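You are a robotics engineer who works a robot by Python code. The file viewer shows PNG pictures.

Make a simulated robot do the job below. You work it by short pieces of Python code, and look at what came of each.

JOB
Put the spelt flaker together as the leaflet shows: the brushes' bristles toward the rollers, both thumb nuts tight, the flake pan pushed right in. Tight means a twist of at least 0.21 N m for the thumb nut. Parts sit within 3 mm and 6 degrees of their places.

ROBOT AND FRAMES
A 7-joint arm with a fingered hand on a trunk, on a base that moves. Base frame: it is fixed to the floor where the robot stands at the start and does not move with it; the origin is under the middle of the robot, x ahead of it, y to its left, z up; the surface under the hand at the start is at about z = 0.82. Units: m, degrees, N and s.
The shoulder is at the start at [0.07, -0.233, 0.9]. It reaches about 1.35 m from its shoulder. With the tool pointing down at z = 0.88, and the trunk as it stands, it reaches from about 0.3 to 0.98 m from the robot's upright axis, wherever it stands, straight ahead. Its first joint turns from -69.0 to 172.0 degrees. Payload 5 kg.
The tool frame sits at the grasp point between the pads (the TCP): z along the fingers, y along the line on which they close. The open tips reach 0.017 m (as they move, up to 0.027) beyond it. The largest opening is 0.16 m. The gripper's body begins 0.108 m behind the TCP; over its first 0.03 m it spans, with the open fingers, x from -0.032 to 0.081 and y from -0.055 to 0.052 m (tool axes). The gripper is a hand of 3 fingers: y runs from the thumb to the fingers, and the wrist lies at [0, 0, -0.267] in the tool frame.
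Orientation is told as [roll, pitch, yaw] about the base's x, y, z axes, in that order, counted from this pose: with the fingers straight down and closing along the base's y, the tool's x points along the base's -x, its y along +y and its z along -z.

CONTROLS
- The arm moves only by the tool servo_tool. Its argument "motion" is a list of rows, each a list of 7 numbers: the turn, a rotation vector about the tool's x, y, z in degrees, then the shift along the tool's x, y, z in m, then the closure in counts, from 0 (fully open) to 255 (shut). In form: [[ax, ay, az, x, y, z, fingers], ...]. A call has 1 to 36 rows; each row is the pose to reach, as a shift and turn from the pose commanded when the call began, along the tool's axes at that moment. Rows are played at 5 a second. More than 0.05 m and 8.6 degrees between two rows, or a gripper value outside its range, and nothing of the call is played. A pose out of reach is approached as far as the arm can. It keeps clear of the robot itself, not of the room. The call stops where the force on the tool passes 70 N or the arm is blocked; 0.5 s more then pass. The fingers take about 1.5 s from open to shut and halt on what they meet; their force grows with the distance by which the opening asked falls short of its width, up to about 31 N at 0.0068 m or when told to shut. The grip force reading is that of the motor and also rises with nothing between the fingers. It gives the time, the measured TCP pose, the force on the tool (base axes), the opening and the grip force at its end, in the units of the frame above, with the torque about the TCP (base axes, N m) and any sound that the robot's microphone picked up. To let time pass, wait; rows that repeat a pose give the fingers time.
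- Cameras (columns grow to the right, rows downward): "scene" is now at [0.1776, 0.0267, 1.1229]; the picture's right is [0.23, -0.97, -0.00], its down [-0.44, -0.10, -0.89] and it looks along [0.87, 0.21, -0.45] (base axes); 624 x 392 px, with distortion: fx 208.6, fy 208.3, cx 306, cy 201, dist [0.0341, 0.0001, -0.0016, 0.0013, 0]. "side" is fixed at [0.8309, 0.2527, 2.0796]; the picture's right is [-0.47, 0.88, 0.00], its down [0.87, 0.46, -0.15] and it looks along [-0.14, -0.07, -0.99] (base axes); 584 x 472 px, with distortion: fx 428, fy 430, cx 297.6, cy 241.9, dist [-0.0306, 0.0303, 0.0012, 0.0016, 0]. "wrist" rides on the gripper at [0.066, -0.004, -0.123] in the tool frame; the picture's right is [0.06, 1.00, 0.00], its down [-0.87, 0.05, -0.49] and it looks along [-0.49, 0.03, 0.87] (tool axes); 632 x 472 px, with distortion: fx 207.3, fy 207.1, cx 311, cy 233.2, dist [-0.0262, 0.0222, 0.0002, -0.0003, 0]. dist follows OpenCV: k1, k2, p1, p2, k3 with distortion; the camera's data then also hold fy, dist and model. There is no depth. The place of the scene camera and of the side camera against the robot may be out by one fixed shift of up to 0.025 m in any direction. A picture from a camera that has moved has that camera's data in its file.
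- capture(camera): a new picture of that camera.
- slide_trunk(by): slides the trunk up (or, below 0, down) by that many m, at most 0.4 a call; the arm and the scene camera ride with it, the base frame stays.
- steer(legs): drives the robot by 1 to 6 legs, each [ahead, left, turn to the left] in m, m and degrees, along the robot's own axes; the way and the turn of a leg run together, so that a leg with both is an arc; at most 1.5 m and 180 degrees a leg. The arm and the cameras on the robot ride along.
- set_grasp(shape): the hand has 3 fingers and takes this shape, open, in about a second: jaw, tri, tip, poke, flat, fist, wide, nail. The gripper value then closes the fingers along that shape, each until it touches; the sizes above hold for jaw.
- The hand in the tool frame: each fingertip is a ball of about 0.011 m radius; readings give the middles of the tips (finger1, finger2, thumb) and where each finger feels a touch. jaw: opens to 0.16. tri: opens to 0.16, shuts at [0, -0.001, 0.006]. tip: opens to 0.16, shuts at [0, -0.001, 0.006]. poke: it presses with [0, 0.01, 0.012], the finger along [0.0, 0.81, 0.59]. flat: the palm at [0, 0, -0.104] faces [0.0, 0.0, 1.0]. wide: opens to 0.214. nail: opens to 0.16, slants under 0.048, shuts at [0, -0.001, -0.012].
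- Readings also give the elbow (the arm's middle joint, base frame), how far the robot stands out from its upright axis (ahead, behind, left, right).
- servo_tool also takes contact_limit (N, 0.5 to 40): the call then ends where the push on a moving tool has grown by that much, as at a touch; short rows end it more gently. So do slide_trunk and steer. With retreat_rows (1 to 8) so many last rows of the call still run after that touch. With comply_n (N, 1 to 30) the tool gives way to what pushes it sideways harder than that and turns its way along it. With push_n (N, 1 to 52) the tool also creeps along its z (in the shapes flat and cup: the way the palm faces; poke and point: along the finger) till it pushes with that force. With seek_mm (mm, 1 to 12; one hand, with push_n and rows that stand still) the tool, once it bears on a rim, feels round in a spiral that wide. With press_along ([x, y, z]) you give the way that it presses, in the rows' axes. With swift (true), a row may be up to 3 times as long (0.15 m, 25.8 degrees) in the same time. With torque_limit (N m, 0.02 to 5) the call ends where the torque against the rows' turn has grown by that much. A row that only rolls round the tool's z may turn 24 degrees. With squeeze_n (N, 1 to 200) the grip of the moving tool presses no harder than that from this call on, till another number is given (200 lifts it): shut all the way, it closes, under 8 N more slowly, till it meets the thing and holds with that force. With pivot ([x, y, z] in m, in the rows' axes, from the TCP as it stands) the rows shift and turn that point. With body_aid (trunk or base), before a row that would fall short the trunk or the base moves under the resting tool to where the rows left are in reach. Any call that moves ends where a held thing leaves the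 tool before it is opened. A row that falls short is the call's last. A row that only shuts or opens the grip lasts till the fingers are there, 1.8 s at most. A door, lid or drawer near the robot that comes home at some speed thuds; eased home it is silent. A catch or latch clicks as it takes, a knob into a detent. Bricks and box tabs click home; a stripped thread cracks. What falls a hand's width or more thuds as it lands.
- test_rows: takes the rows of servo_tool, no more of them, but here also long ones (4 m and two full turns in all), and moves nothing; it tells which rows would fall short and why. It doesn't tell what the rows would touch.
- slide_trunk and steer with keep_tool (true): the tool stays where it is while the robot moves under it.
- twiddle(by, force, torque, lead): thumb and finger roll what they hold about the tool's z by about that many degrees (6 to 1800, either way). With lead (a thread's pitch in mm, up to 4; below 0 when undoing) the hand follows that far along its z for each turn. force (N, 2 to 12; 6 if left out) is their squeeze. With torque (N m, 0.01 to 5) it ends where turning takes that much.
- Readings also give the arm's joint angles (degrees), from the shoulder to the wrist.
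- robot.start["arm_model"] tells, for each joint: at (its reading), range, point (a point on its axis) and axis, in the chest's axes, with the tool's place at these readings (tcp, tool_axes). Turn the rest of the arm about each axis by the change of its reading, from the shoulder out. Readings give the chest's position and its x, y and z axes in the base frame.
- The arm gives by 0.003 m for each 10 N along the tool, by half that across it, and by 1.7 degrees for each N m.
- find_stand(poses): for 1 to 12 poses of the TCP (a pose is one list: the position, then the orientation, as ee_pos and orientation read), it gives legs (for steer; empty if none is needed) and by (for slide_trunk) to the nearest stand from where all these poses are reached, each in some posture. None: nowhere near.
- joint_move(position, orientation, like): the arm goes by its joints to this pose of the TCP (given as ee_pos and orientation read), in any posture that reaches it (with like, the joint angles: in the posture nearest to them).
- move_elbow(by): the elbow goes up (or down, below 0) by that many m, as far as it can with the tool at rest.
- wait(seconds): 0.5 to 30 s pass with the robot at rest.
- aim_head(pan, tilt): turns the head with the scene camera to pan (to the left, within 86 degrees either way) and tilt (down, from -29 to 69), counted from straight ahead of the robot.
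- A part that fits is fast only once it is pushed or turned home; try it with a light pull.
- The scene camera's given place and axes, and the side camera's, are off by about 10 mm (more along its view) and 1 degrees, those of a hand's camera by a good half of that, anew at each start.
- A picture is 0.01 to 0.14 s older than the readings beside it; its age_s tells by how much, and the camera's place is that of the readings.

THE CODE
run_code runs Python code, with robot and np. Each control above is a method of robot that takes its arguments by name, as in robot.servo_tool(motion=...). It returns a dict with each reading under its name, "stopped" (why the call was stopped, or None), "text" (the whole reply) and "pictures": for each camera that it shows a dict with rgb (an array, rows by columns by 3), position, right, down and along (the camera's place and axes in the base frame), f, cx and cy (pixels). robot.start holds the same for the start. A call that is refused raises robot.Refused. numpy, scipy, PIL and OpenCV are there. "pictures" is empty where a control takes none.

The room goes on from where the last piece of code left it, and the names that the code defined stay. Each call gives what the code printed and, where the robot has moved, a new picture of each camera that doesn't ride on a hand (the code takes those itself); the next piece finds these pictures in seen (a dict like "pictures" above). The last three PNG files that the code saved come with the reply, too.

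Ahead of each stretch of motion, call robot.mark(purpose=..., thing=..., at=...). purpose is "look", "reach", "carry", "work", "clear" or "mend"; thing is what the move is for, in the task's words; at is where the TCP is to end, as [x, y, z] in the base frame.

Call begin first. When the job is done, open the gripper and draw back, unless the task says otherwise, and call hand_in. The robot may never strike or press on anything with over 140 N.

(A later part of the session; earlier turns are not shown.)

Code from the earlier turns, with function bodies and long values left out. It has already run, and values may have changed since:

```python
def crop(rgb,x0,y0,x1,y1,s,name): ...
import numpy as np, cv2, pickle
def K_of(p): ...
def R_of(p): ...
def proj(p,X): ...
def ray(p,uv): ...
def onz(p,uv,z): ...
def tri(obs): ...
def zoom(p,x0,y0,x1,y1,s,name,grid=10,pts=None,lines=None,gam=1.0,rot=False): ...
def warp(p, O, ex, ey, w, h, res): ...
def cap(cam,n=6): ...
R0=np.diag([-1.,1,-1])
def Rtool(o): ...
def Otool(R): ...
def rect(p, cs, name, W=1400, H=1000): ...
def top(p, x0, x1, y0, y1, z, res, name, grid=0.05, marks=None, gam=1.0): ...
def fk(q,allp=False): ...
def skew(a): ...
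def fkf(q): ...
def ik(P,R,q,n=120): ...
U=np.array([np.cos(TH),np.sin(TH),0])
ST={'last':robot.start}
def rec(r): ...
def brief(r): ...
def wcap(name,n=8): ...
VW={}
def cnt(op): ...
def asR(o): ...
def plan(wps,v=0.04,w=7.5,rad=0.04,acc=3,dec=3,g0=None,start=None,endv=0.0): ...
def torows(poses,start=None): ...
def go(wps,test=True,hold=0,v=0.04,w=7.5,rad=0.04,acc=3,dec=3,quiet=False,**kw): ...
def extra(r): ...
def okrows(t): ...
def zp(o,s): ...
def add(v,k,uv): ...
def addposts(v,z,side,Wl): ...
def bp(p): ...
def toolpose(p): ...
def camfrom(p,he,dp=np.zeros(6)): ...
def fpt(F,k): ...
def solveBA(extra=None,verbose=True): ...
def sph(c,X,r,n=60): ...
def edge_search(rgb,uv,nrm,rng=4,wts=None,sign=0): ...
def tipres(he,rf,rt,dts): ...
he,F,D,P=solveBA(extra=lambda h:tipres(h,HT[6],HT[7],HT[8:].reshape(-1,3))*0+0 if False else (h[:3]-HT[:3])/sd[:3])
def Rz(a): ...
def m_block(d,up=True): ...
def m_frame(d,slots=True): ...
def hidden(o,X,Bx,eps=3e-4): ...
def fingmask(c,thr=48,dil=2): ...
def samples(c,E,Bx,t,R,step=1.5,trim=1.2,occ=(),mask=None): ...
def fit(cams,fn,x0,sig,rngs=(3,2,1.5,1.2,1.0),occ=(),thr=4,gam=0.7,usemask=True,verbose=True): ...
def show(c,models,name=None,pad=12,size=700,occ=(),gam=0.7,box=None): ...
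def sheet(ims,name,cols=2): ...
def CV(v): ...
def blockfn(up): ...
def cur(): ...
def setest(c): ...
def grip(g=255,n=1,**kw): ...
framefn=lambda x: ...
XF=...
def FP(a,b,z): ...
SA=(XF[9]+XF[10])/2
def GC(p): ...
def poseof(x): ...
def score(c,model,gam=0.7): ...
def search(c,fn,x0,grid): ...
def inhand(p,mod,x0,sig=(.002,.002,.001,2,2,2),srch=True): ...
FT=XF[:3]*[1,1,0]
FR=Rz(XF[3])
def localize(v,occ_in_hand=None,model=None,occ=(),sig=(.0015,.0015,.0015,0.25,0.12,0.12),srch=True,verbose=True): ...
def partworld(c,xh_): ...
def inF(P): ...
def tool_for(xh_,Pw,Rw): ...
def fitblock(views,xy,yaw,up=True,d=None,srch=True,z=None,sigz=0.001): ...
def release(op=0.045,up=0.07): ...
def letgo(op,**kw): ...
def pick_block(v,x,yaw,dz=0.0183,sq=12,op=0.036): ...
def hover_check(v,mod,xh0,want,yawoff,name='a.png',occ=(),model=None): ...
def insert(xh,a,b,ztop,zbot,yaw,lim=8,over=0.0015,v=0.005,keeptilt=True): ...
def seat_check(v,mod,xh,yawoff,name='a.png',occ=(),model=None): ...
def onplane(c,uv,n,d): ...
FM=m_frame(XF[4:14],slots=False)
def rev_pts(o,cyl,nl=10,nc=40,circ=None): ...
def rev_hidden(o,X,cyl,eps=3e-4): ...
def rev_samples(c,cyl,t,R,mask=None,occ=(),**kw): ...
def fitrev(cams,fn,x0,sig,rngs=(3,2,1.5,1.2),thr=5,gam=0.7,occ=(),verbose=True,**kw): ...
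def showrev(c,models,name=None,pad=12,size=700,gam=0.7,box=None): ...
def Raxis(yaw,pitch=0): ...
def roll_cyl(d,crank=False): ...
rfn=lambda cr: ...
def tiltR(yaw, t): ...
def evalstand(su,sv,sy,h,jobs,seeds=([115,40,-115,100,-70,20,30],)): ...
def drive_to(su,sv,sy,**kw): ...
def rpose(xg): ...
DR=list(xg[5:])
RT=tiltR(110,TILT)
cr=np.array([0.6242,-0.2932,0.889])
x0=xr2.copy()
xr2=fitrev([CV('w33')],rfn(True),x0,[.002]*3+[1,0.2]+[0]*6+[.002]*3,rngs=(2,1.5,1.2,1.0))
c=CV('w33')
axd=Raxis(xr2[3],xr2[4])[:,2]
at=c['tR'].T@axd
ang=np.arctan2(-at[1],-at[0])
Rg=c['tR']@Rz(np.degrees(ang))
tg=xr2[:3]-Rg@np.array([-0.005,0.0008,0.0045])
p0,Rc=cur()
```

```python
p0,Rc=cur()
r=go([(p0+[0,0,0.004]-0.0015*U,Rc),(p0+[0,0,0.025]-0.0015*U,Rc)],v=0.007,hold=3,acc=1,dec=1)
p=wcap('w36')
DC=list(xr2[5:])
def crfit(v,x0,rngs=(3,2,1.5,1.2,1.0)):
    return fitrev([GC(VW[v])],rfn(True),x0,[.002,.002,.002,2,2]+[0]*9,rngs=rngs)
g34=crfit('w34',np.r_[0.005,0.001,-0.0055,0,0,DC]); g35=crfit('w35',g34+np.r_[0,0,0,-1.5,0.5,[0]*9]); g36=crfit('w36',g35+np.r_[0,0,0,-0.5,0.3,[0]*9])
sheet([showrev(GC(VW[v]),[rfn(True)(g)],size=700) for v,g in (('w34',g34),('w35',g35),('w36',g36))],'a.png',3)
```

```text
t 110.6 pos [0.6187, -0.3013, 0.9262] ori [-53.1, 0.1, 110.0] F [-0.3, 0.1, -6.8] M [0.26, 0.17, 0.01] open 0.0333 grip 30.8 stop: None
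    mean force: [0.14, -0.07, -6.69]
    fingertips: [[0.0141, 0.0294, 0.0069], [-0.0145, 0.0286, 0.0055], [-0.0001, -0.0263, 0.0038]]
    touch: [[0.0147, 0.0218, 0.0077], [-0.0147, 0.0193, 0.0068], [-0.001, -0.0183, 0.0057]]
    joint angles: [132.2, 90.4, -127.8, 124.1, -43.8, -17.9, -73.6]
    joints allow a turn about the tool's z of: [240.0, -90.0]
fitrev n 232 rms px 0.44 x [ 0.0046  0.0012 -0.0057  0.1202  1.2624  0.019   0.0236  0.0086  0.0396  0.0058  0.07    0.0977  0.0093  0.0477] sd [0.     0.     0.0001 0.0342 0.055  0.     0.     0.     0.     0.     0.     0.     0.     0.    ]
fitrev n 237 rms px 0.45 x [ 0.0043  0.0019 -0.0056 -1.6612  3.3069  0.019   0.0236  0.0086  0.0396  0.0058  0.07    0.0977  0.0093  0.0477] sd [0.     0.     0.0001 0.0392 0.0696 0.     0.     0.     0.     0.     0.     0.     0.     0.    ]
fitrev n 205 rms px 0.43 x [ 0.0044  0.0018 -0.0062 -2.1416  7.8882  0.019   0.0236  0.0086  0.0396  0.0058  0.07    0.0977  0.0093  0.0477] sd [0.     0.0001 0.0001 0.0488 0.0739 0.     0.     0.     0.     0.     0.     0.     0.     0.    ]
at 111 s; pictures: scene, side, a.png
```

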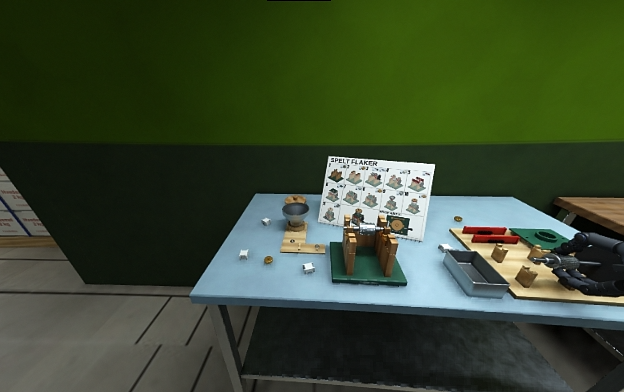

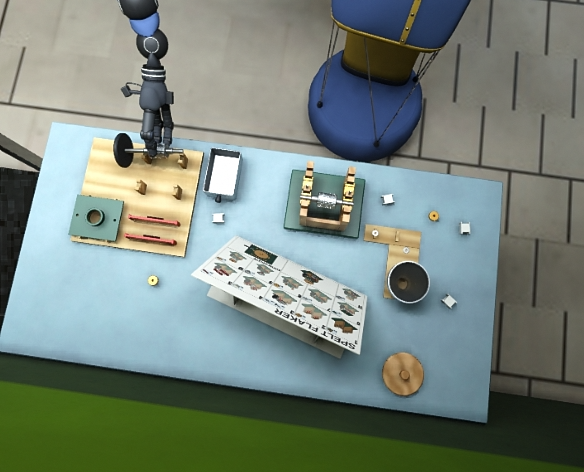

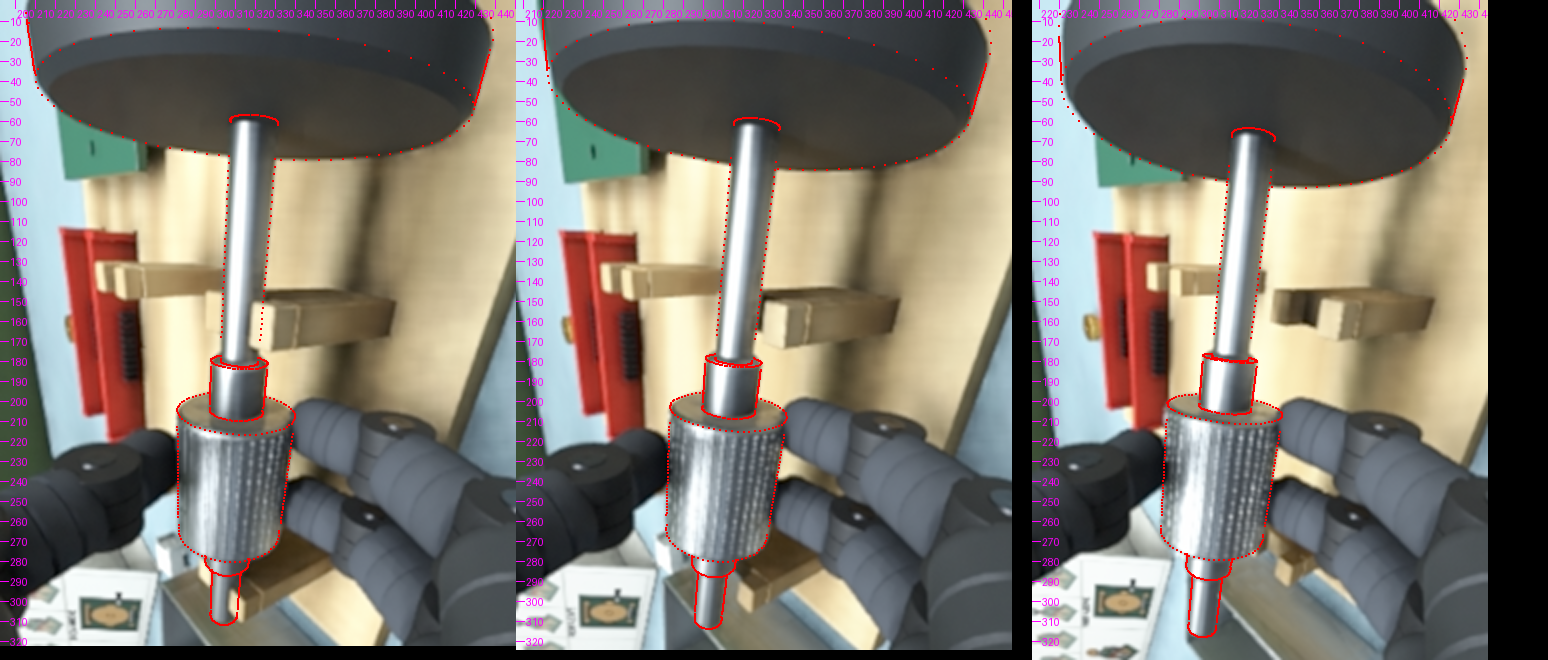

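```python
p=wcap('w37'); g37=crfit('w37',g36)
r=rec(robot.wait(seconds=1.0)); brief(r); extra(r)
p=wcap('w38'); g38=crfit('w38',g37)
showrev(GC(p),[rfn(True)(g38)],'a.png',size=900)
```

```text
fitrev n 221 rms px 0.44 x [ 0.0043  0.0016 -0.0064 -2.4444  8.1184  0.019   0.0236  0.0086  0.0396  0.0058  0.07    0.0977  0.0093  0.0477] sd [0.     0.0001 0.0001 0.0389 0.0699 0.     0.     0.     0.     0.     0.     0.     0.     0.    ]
t 111.6 pos [0.6186, -0.3013, 0.926] ori [-53.1, 0.1, 110.0] F [0.1, -0.8, -6.5] M [0.27, 0.15, -0.03] open 0.0334 grip 31.0 stop: None
    mean force: [0.07, 0.04, -6.9]
    fingertips: [[0.0141, 0.0294, 0.0069], [-0.0145, 0.0286, 0.0055], [-0.0001, -0.0263, 0.0038]]
    touch: [[0.0144, 0.0209, 0.0083], [-0.0152, 0.0199, 0.0069], [-0.0007, -0.0177, 0.0058]]
    joint angles: [132.2, 90.4, -127.8, 124.1, -43.8, -17.9, -73.6]
fitrev n 225 rms px 0.42 x [ 0.0043  0.0014 -0.0065 -2.4612  8.0957  0.019   0.0236  0.0086  0.0396  0.0058  0.07    0.0977  0.0093  0.0477] sd [0.     0.0001 0.0001 0.0376 0.0683 0.     0.     0.     0.     0.     0.     0.     0.     0.    ]
at 112 s; pictures: scene, side, a.png
```

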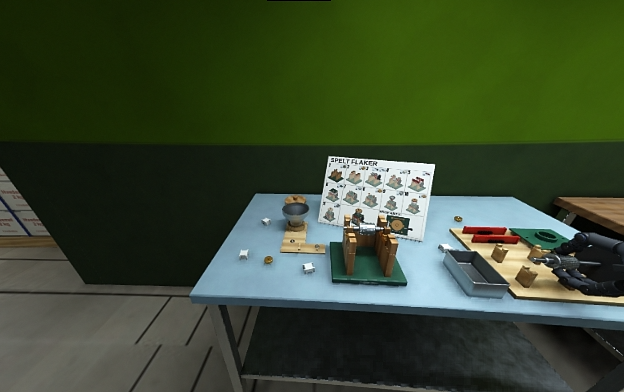

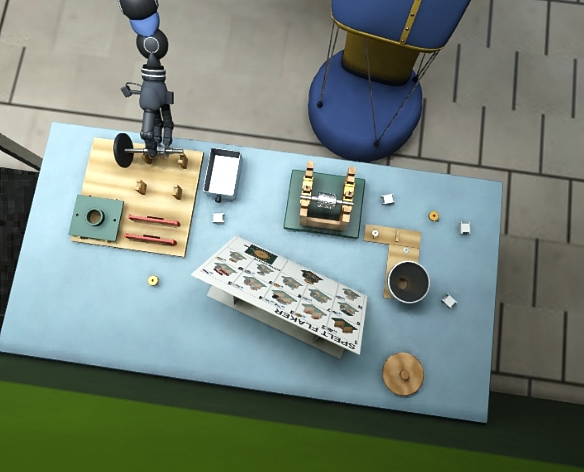

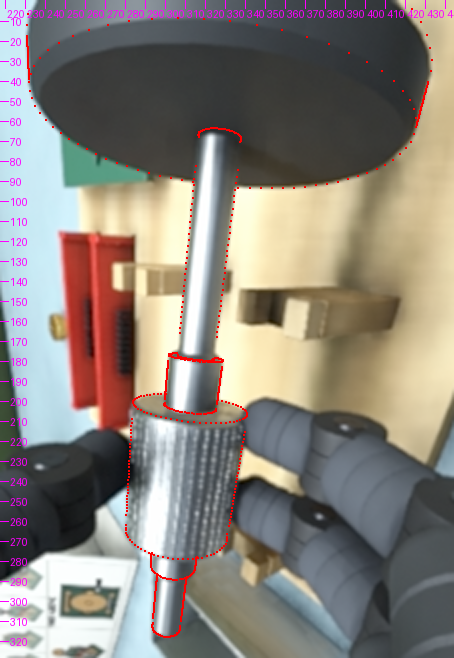

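```python
def cpose(g): return np.r_[g[:3],g[3],0,-(g[4]-0.7)]
xh=cpose(g38); GT=tiltR(110,54)@R0.T
tg,tR=tool_for(xh,FP(-SA-0.001,0,0.974),GT); print(tg,Otool(tR))
p0,Rc=cur()
wp=[(p0+[-0.01,0.01,0.125],tR),(tg+[0,0,0.085]-0.004*U,tR),(tg,tR)]
print(len(plan(wp,v=0.026,acc=5,dec=5,rad=0.05)))
r=go(wp,v=0.026,acc=5,dec=5,rad=0.05)
p=wcap('w39'); g39=crfit('w39',g38); zoom(p,100,0,520,400,3,'a.png',gam=0.7)
```

```text
[0.4938 0.1708 0.9794] [-54.0927   6.3345 105.4525]
30
t 118.1 pos [0.4918, 0.1731, 0.9827] ori [-54.2, 7.5, 105.7] F [-1.3, 4.1, 4.2] M [-0.21, -0.2, 0.07] open 0.0321 grip 30.5 stop: None
    fingertips: [[0.0154, 0.0222, 0.0037], [-0.0157, 0.026, 0.0061], [-0.0001, -0.0263, 0.0038]]
    touch: [[0.0142, 0.0156, 0.0067], [-0.0156, 0.0175, 0.0065], [-0.0007, -0.018, 0.0063]]
    joint angles: [133.3, 14.2, -122.0, 136.4, -73.2, -32.7, 21.4]
    joints allow a turn about the tool's z of: [150.0, -190.0]
fitrev n 147 rms px 0.43 x [ 0.0031  0.0013 -0.0063 -1.6008  9.1828  0.019   0.0236  0.0086  0.0396  0.0058  0.07    0.0977  0.0093  0.0477] sd [0.0001 0.0001 0.0001 0.056  0.1333 0.     0.     0.     0.     0.     0.     0.     0.     0.    ]
a.png origin 100 0 scale 3 (u=x0+X/s-.5)
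at 118 s; pictures: scene, side, a.png
```

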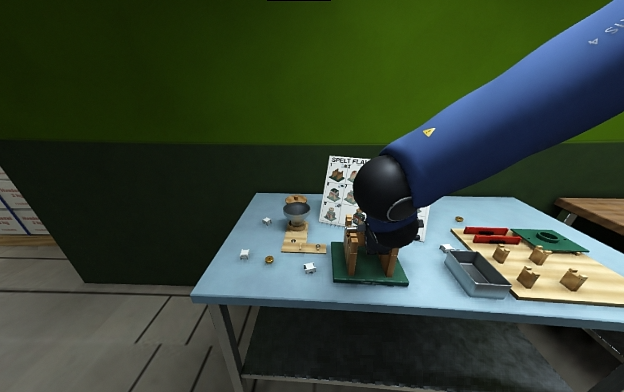

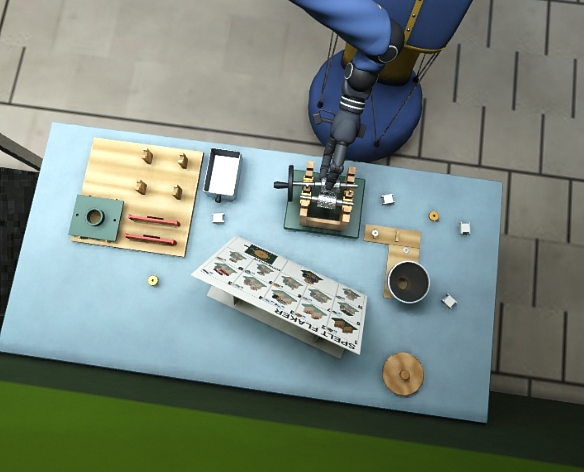

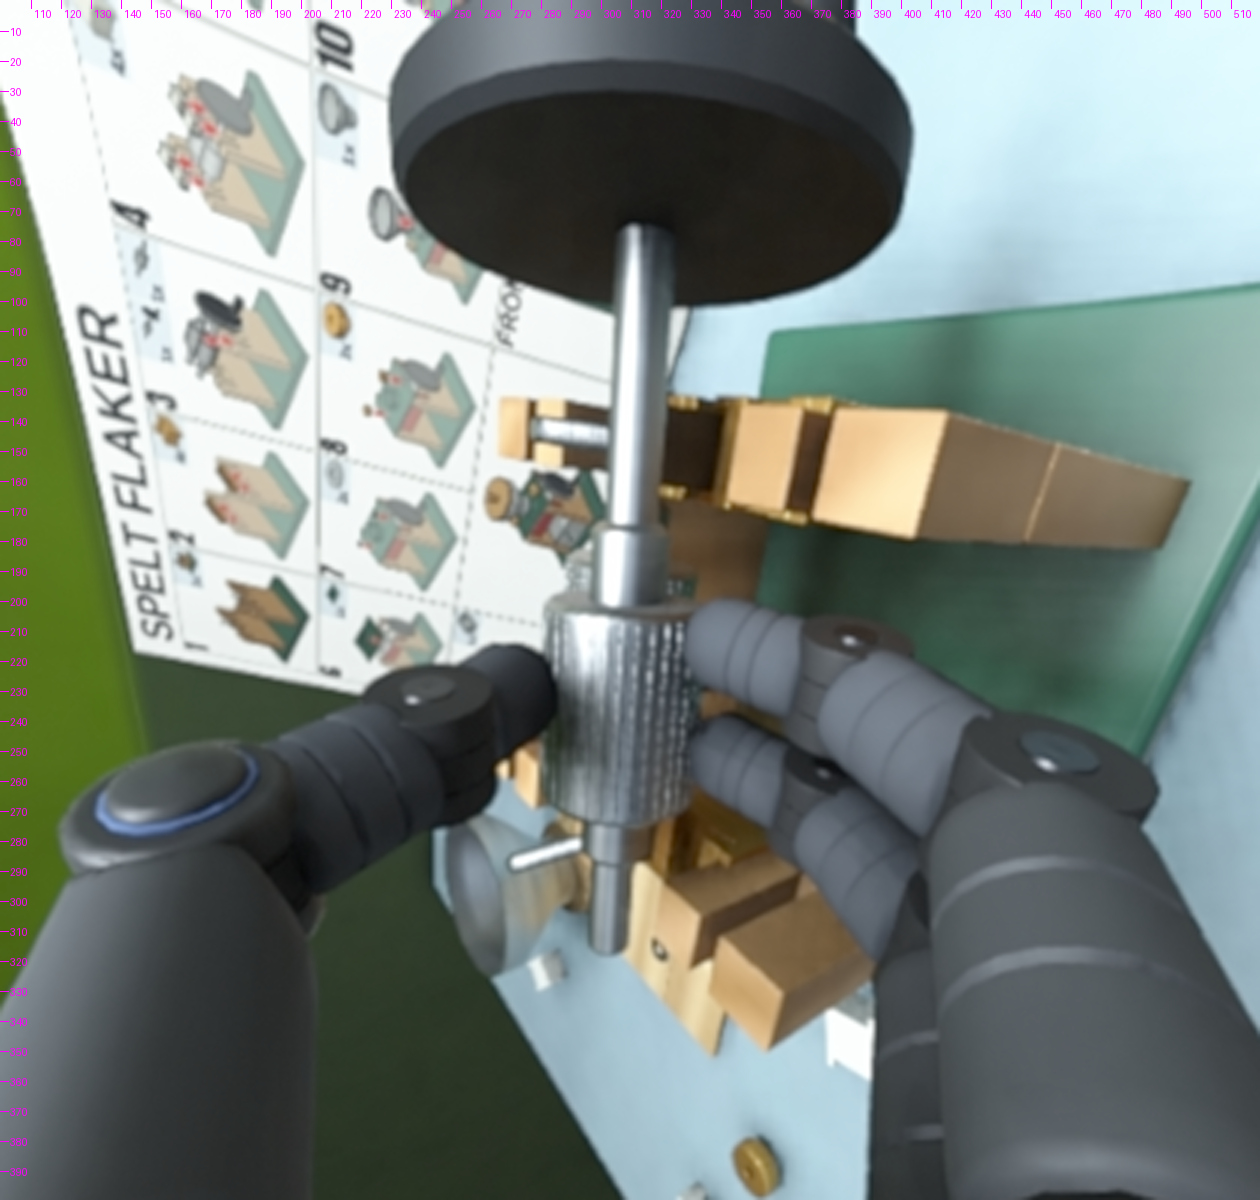

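```python
c=CV('w39')
FM2=m_frame(XF[4:14],slots=False)
zz=zp((100,0),3)
def rolldist(x,c):
    cyl,t,R=rfn(True)(x); return cyl,t,R
best=None
g=GC(VW['w39']); g['mask']=fingmask(g)
res=[]
for pit in (12,16,20):
    for dz in (-0.008,-0.011,-0.014):
        x0=np.r_[0.004,0.001,dz,0,pit,DC]
        x=fitrev([g],rfn(True),x0,[.003,.003,.003,3,3]+[0]*9,rngs=(5,3,2,1.5,1.0),verbose=False)
        I,uv,n=rev_samples(g,*rfn(True)(x),g['mask']); e,st,ok=edge_search(g['rgb'],uv,n,0.8); res.append((np.minimum(st*ok,30).mean(),x))
res.sort(key=lambda a:-a[0])
for s_,x in res[:5]: print(round(s_,1),x[:5])
g39=res[0][1]
sheet([showrev(g,[rfn(True)(g39)],size=1100),show(c,[(*FM,FT,FR)],size=1100)],'a.png')
S2=cap('side',8); zoom(S2,265,150,375,250,12,'b.png',gam=0.7)
```

```text
17.5 [ 0.005  -0.0004 -0.0116  0.1596 13.3685]
17.5 [ 0.005  -0.0004 -0.0116  0.1618 13.3547]
17.3 [ 0.005  -0.0004 -0.0116  0.1592 13.3751]
17.2 [ 0.005  -0.0004 -0.0116  0.1587 13.3659]
15.7 [ 0.0046 -0.0004 -0.0116  0.1845 13.5061]
b.png origin 265 150 scale 12 (u=x0+X/s-.5)
at 118 s; pictures: a.png, b.png
```

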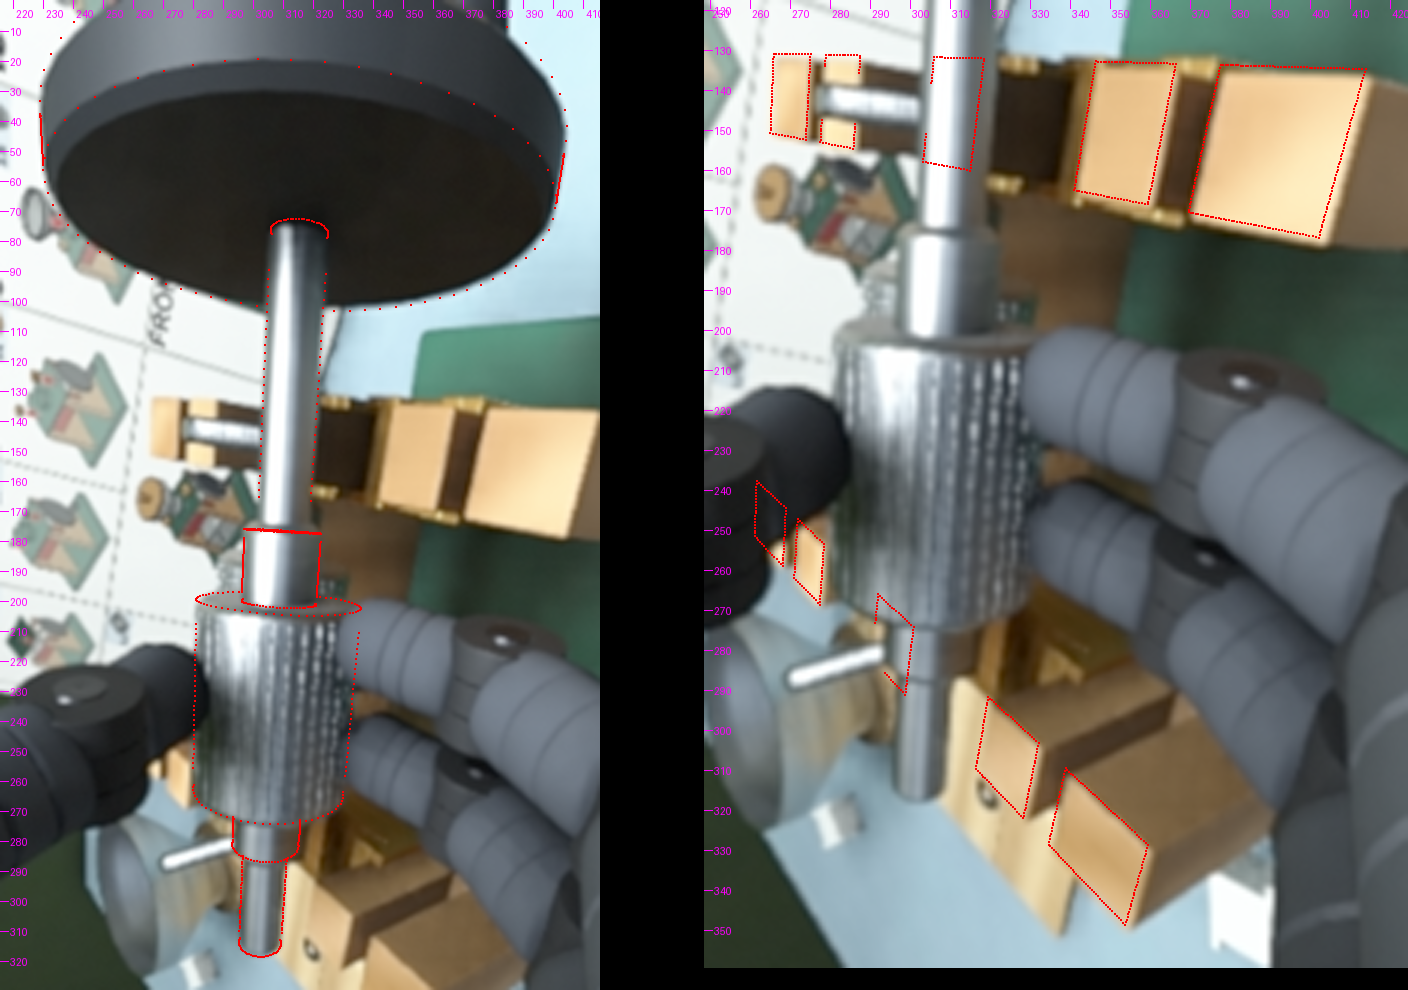

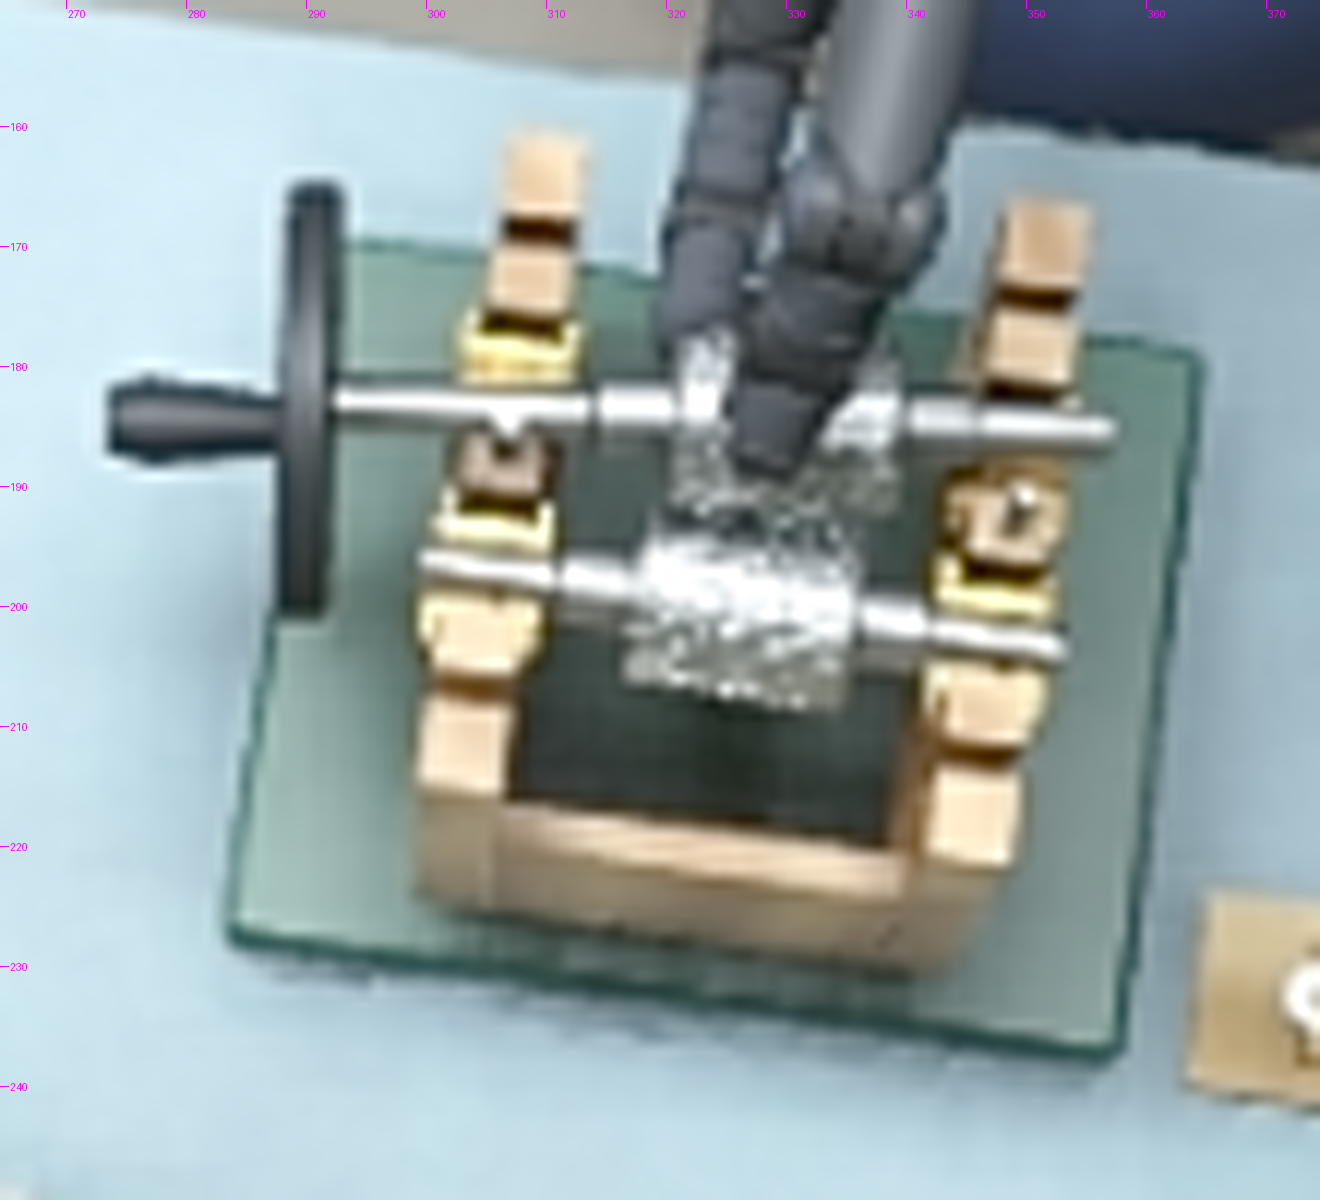

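```python
def cyl_boxes(cyl):  # boxes round the cylinders, in the part's G pose axes (axis = x)
    return np.array([([min(a,b),-r_,-r_],[max(a,b),r_,r_]) for a,b,r_ in cyl])
def rollpose(g): return np.r_[g[:3],g[3],0,-g[4]]
RB=(None,cyl_boxes(roll_cyl(DC,True)))
c,oc=localize('w39',(RB,rollpose(g39)),sig=(.002,.002,.002,0.25,0.15,0.15)); print(D['w39'])
t,R=partworld(c,rollpose(g39))
for s_ in (-0.065,-0.047,0,0.047,0.065): print(s_,inF(t+R[:,0]*s_))
print('F',FR.T@ST['last']['ft_force'],'M',FR.T@ST['last']['moment'])
for tp_ in ST['last']['fingertips']: print('tip',inF(c['tp']+c['tR']@np.array(tp_)))
show(c,[(*FM,FT,FR)],'a.png',size=1100,occ=oc)
```

```text
fit n 335 rms px 0.37 x [-0.0013  0.0004  0.0001 -0.0153 -0.1665 -0.1011] sd [0.0001 0.     0.0001 0.0438 0.0726 0.0471]
[ 0.0013 -0.0004 -0.0001  0.0029  0.0018  0.0003]
-0.065 [-0.0094 -0.0627  0.9753]
-0.047 [-0.0115 -0.0448  0.9754]
0 [-0.017   0.0018  0.9759]
0.047 [-0.0224  0.0485  0.9763]
0.065 [-0.0245  0.0664  0.9764]
F [0.1804 4.2974 4.2   ] M [-0.2657 -0.1161  0.07  ]
tip [-0.0382 -0.0186  0.9649]
tip [-0.0362  0.0116  0.9565]
tip [-0.0083 -0.0004  1.0019]
at 118 s; pictures: a.png
```

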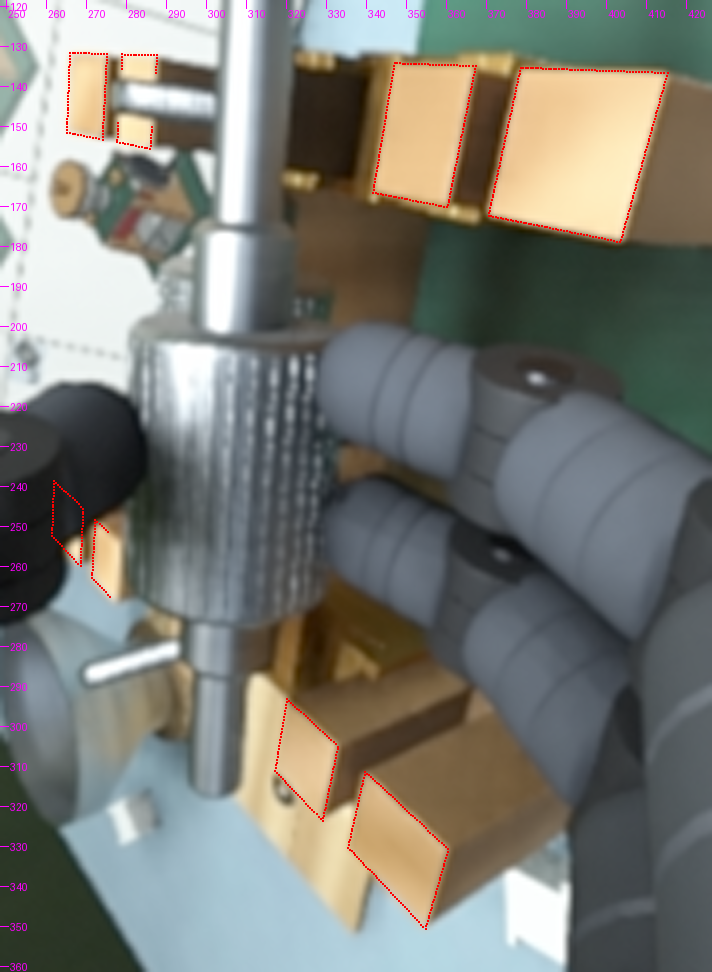

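```python
robot.mark(purpose='mend',thing='crank roller off the post into the front slots',at=list(FP(-SA,0,0.96)))
P_un=c['tp']+(tg-np.array(ST['last']['ee_pos'])); R_un=tR.copy()
ST['est']=(ST['last'],P_un,R_un)
gx=g39.copy(); gx[3]-=1.5; xh=rollpose(gx)
def roller_target(xh,aR,aL,z,b=0,tilt=54):
    yaw=np.degrees(np.arctan2(-(aL-aR),0.112)); return tool_for(xh,FP((aR+aL)/2,b,z),Rz(yaw)@tiltR(110,tilt)@R0.T)
t,R=partworld({'tp':P_un,'tR':R_un},xh); print('unloaded',[inF(t+R[:,0]*s_) for s_ in (-0.056,0.056)])
w1=roller_target(xh,-0.0150,-0.0215,0.9725); w2=roller_target(xh,-0.0185,-0.0206,0.959)
print(w1[0],Otool(w1[1]),w2[0],Otool(w2[1]))
r=go([w1,w2],v=0.004,w=1.5,acc=1,dec=1,rad=0.002,hold=1)
p=wcap('w40')
def crsearch(v,g0):
    g=GC(VW[v]); g['mask']=fingmask(g); res=[]
    for dy,dp in ((0,0),(-3,0),(0,3),(-3,3),(0,-3),(3,0)):
        x=fitrev([g],rfn(True),g0+np.r_[0,0,0,dy,dp,[0]*9],[.003,.003,.003,3,3]+[0]*9,rngs=(4,3,2,1.5,1.0),verbose=False)
        I,uv,n=rev_samples(g,*rfn(True)(x),g['mask']); e,st,ok=edge_search(g['rgb'],uv,n,0.8); res.append((np.minimum(st*ok,30).mean(),x))
    res.sort(key=lambda a:-a[0]); print([round(a[0],1) for a in res],res[0][1][:5]); return res[0][1]
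def crcheck(v,g0):
    g=crsearch(v,g0); c,oc=localize(v,(RB,rollpose(g)),sig=(.002,.002,.002,0.25,0.15,0.15)); t,R=partworld(c,rollpose(g)); setest(c)
    for s_ in (-0.056,0,0.056): print(s_,inF(t+R[:,0]*s_))
    print('F',FR.T@ST['last']['ft_force'],'M',FR.T@ST['last']['moment'])
    sheet([showrev(GC(VW[v]),[rfn(True)(g)],size=1100),show(c,[(*FM,FT,FR)],size=1100,occ=oc)],'a.png'); return g,c
g40,c=crcheck('w40',gx)
```

```text
unloaded [array([-0.0105, -0.0566,  0.9701]), array([-0.0212,  0.0548,  0.9752])]
[0.4917 0.1706 0.9796] [-54.6314   8.9047 103.2214] [0.4902 0.1705 0.9661] [-54.6314   8.9047 100.9741]
t 120.0 pos [0.4841, 0.1698, 0.9717] ori [-54.6, 9.4, 101.5] F [-12.6, -4.0, 9.0] M [-0.02, 0.03, 0.07] open 0.0252 grip 4.6 stop: None
    fingertips: [[0.0147, 0.0194, 0.0039], [-0.0146, 0.0203, 0.0041], [0.0002, -0.017, 0.0021]]
    touch: [[0.0087, 0.0167, 0.0173], [-0.016, 0.0143, 0.0101], [-0.0011, -0.011, 0.0079]]
    joint angles: [135.8, 6.3, -126.2, 136.0, -73.5, -29.9, 30.4]
    joints allow a turn about the tool's z of: [140.0, -200.0]
[np.float32(11.6), np.float32(11.1), np.float32(10.8), np.float32(10.8), np.float32(10.0), np.float32(9.5)] [ 0.0037  0.0025 -0.0107 -3.0582 19.9596]
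fit n 339 rms px 0.39 x [ 0.0002 -0.0003  0.0005  0.1577  0.0866 -0.1332] sd [0.0001 0.     0.0001 0.0598 0.072  0.0479]
-0.056 [-0.0231 -0.0542  0.957 ]
0 [-0.0287  0.0014  0.9616]
0.056 [-0.0343  0.0569  0.9661]
F [-13.2082   0.5499   9.    ] M [-0.0085  0.035   0.07  ]
at 120 s; pictures: scene, side, a.png
```

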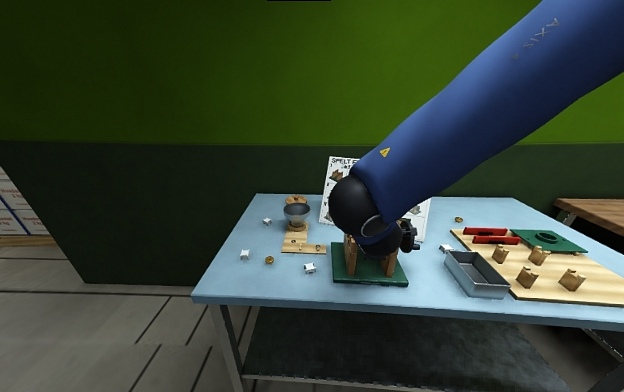

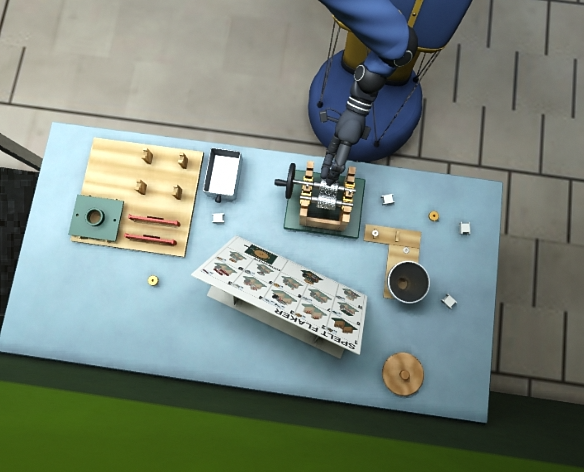

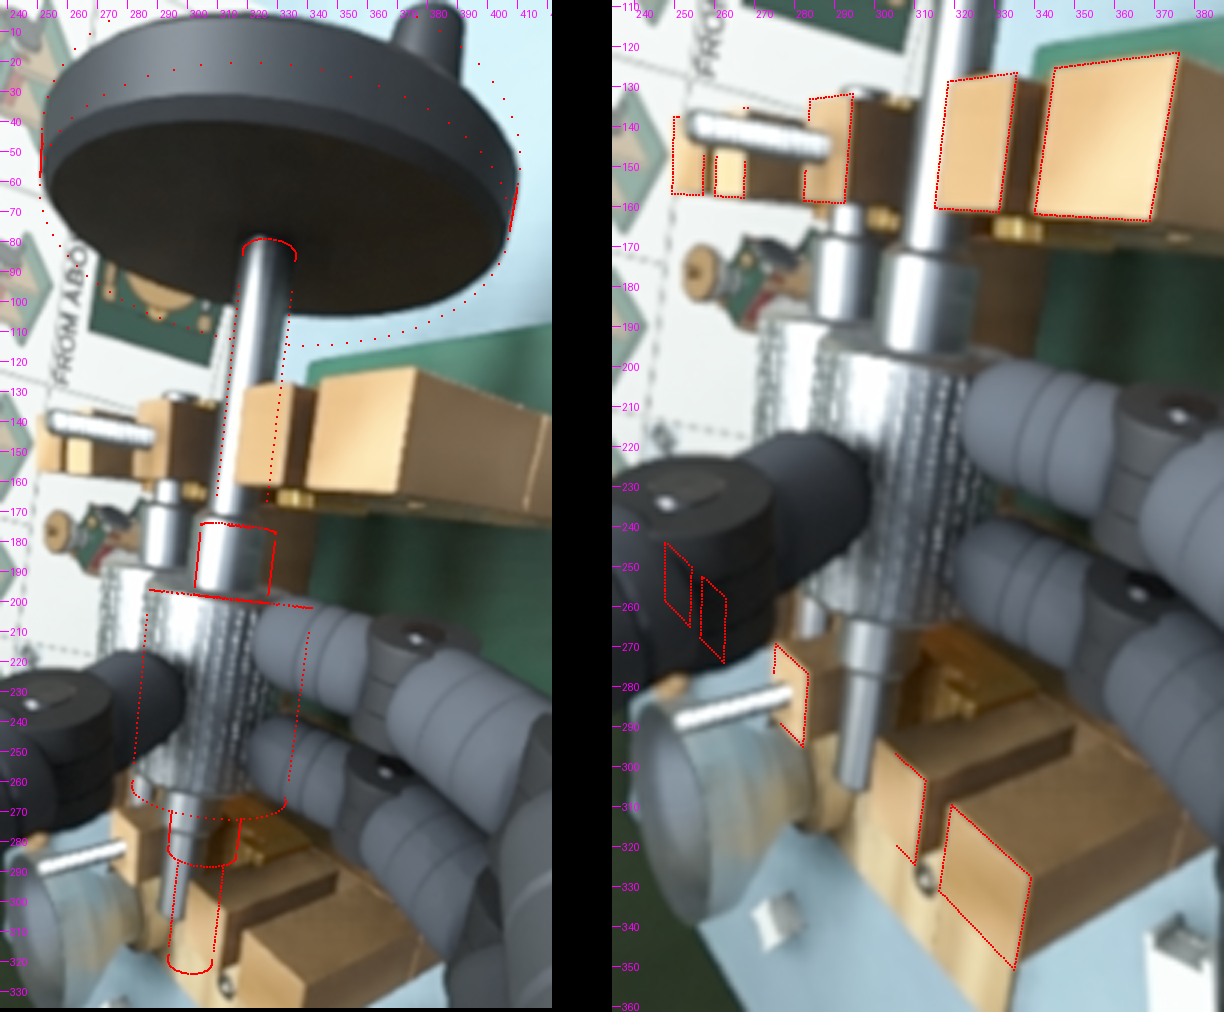

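```python
def worldsearch(c,starts):
    c=dict(c); c['mask']=fingmask(c); res=[]; oc=[(FM[1],FT,FR)]
    for x0 in starts:
        x=fitrev([c],rfn(True),np.r_[x0,DC],[.003,.003,.003,2,2]+[0]*9,rngs=(4,3,2,1.5,1.0),verbose=False,occ=oc)
        I,uv,n=rev_samples(c,*rfn(True)(x),c['mask'],oc); e,st,ok=edge_search(c['rgb'],uv,n,0.8); res.append((np.minimum(st*ok,30).mean(),x))
    res.sort(key=lambda a:-a[0])
    for s_,x in res[:3]: print(round(float(s_),1),[inF(x[:3]+Raxis(x[3],x[4])[:,2]*q) for q in (-0.056,0,0.056)])
    return res[0][1]
xw=worldsearch(c,[np.r_[FP(a_,b_,z_),110+dy,0] for a_ in (-0.0206,-0.017) for b_ in (0,-0.002) for z_ in (0.95,0.954) for dy in (0,-3)])
showrev(c,[rfn(True)(xw)],'a.png',size=1100)
S2=cap('side',8); zoom(S2,265,150,375,250,12,'b.png',gam=0.7)
```

```text
16.2 [array([-0.018 , -0.0556,  0.9543]), array([-0.0173,  0.0004,  0.9555]), array([-0.0166,  0.0564,  0.9567])]
16.1 [array([-0.018 , -0.0556,  0.9543]), array([-0.0173,  0.0004,  0.9555]), array([-0.0166,  0.0564,  0.9567])]
16.1 [array([-0.018 , -0.0556,  0.9543]), array([-0.0173,  0.0004,  0.9555]), array([-0.0166,  0.0564,  0.9567])]
b.png origin 265 150 scale 12 (u=x0+X/s-.5)
at 120 s; pictures: a.png, b.png
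```

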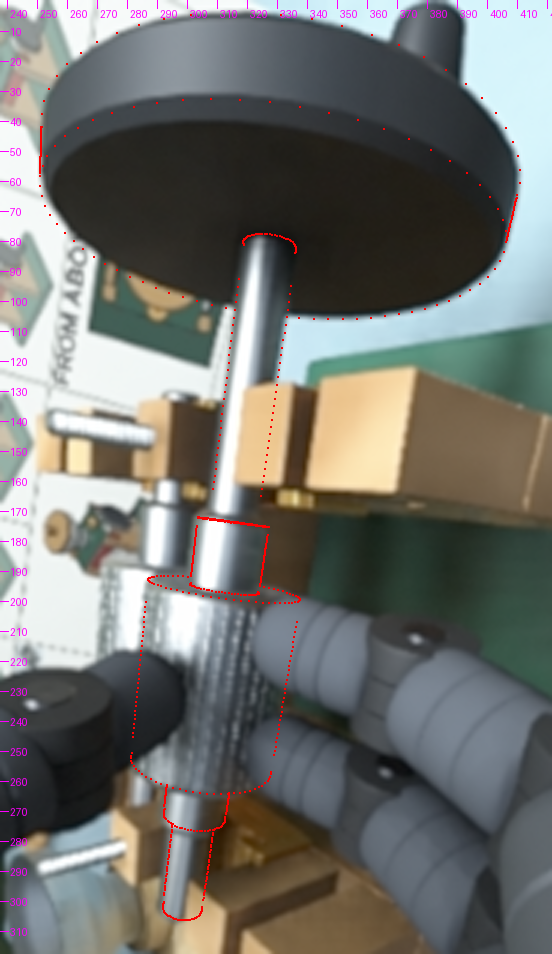

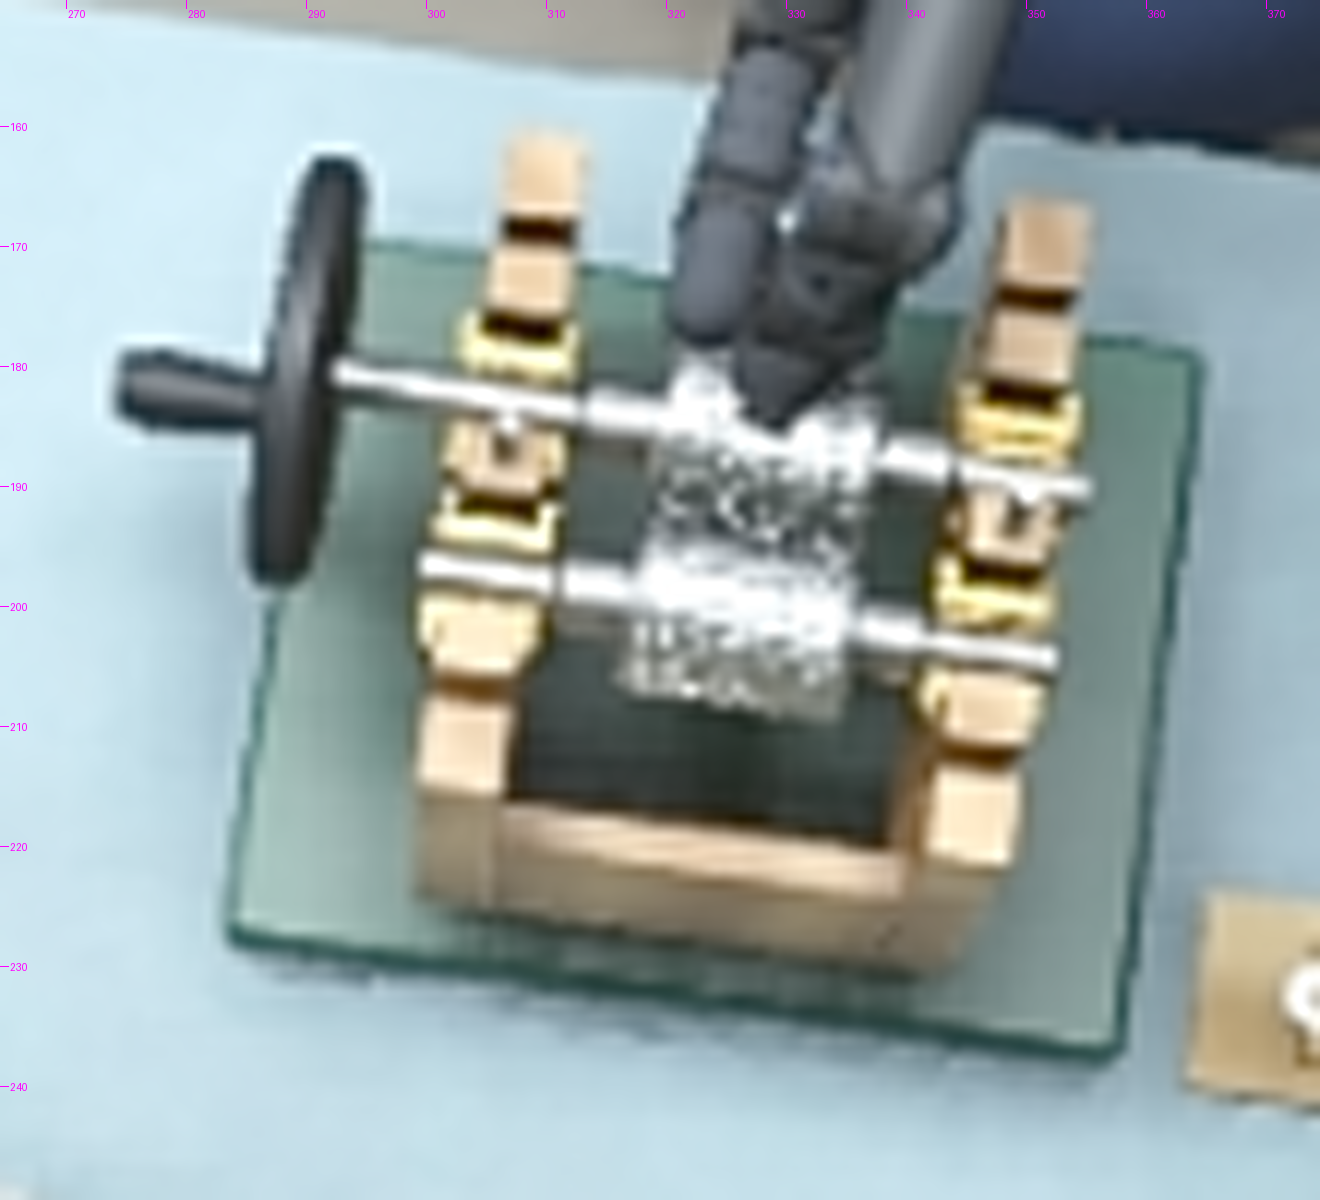

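```python
robot.mark(purpose='clear',thing='crank roller',at=list(FP(-SA-0.02,0,0.975)))
g0=cnt(0.026)
r=rec(robot.servo_tool(motion=[[0,0,0,0,0,-0.002,g0],[0,0,0,0,0,-0.004,cnt(0.032)],[0,0,0,0,0,-0.006,cnt(0.040)],[0,0,0,0,0,-0.008,cnt(0.048)],[0,0,0,0,0,-0.010,cnt(0.052)]])); ST['g']=cnt(0.052); brief(r); extra(r)
p=wcap('w41'); c,oc=localize('w41',sig=(.002,.002,.002,0.25,0.15,0.15)); setest(c)
xw=worldsearch(c,[np.r_[FP(a_,b_,z_),110+dy,0] for a_ in (-0.0206,-0.017) for b_ in (0,) for z_ in (0.95,0.954) for dy in (0,-2)])
showrev(c,[rfn(True)(xw)],'a.png',size=1100)
S2=cap('side',8); zoom(S2,265,150,375,250,12,'b.png',gam=0.7)
```

```text
t 121.4 pos [0.4786, 0.1713, 0.9718] ori [-54.3, 8.9, 100.9] F [-0.3, 0.4, 0.0] M [-0.04, -0.04, 0.02] open 0.0522 grip 0.1 stop: None
    fingertips: [[0.0151, 0.036, 0.0064], [-0.0143, 0.0372, 0.0073], [0.0003, -0.0366, 0.0048]]
    joint angles: [136.2, 6.2, -125.7, 136.4, -73.9, -29.2, 31.6]
    joints allow a turn about the tool's z of: [140.0, -200.0]
fit n 382 rms px 0.43 x [-0.0017  0.0001  0.0002  0.0018 -0.0383 -0.0868] sd [0.0001 0.     0.0001 0.0538 0.0558 0.0454]
17.1 [array([-0.0218, -0.0564,  0.9495]), array([-0.0222, -0.0004,  0.9502]), array([-0.0227,  0.0556,  0.951 ])]
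16.8 [array([-0.022 , -0.0564,  0.9495]), array([-0.0226, -0.0004,  0.95  ]), array([-0.0231,  0.0556,  0.9505])]
16.3 [array([-0.0212, -0.0564,  0.9496]), array([-0.021 , -0.0004,  0.9507]), array([-0.0209,  0.0556,  0.9518])]
b.png origin 265 150 scale 12 (u=x0+X/s-.5)
at 122 s; pictures: scene, side, a.png, b.png
```

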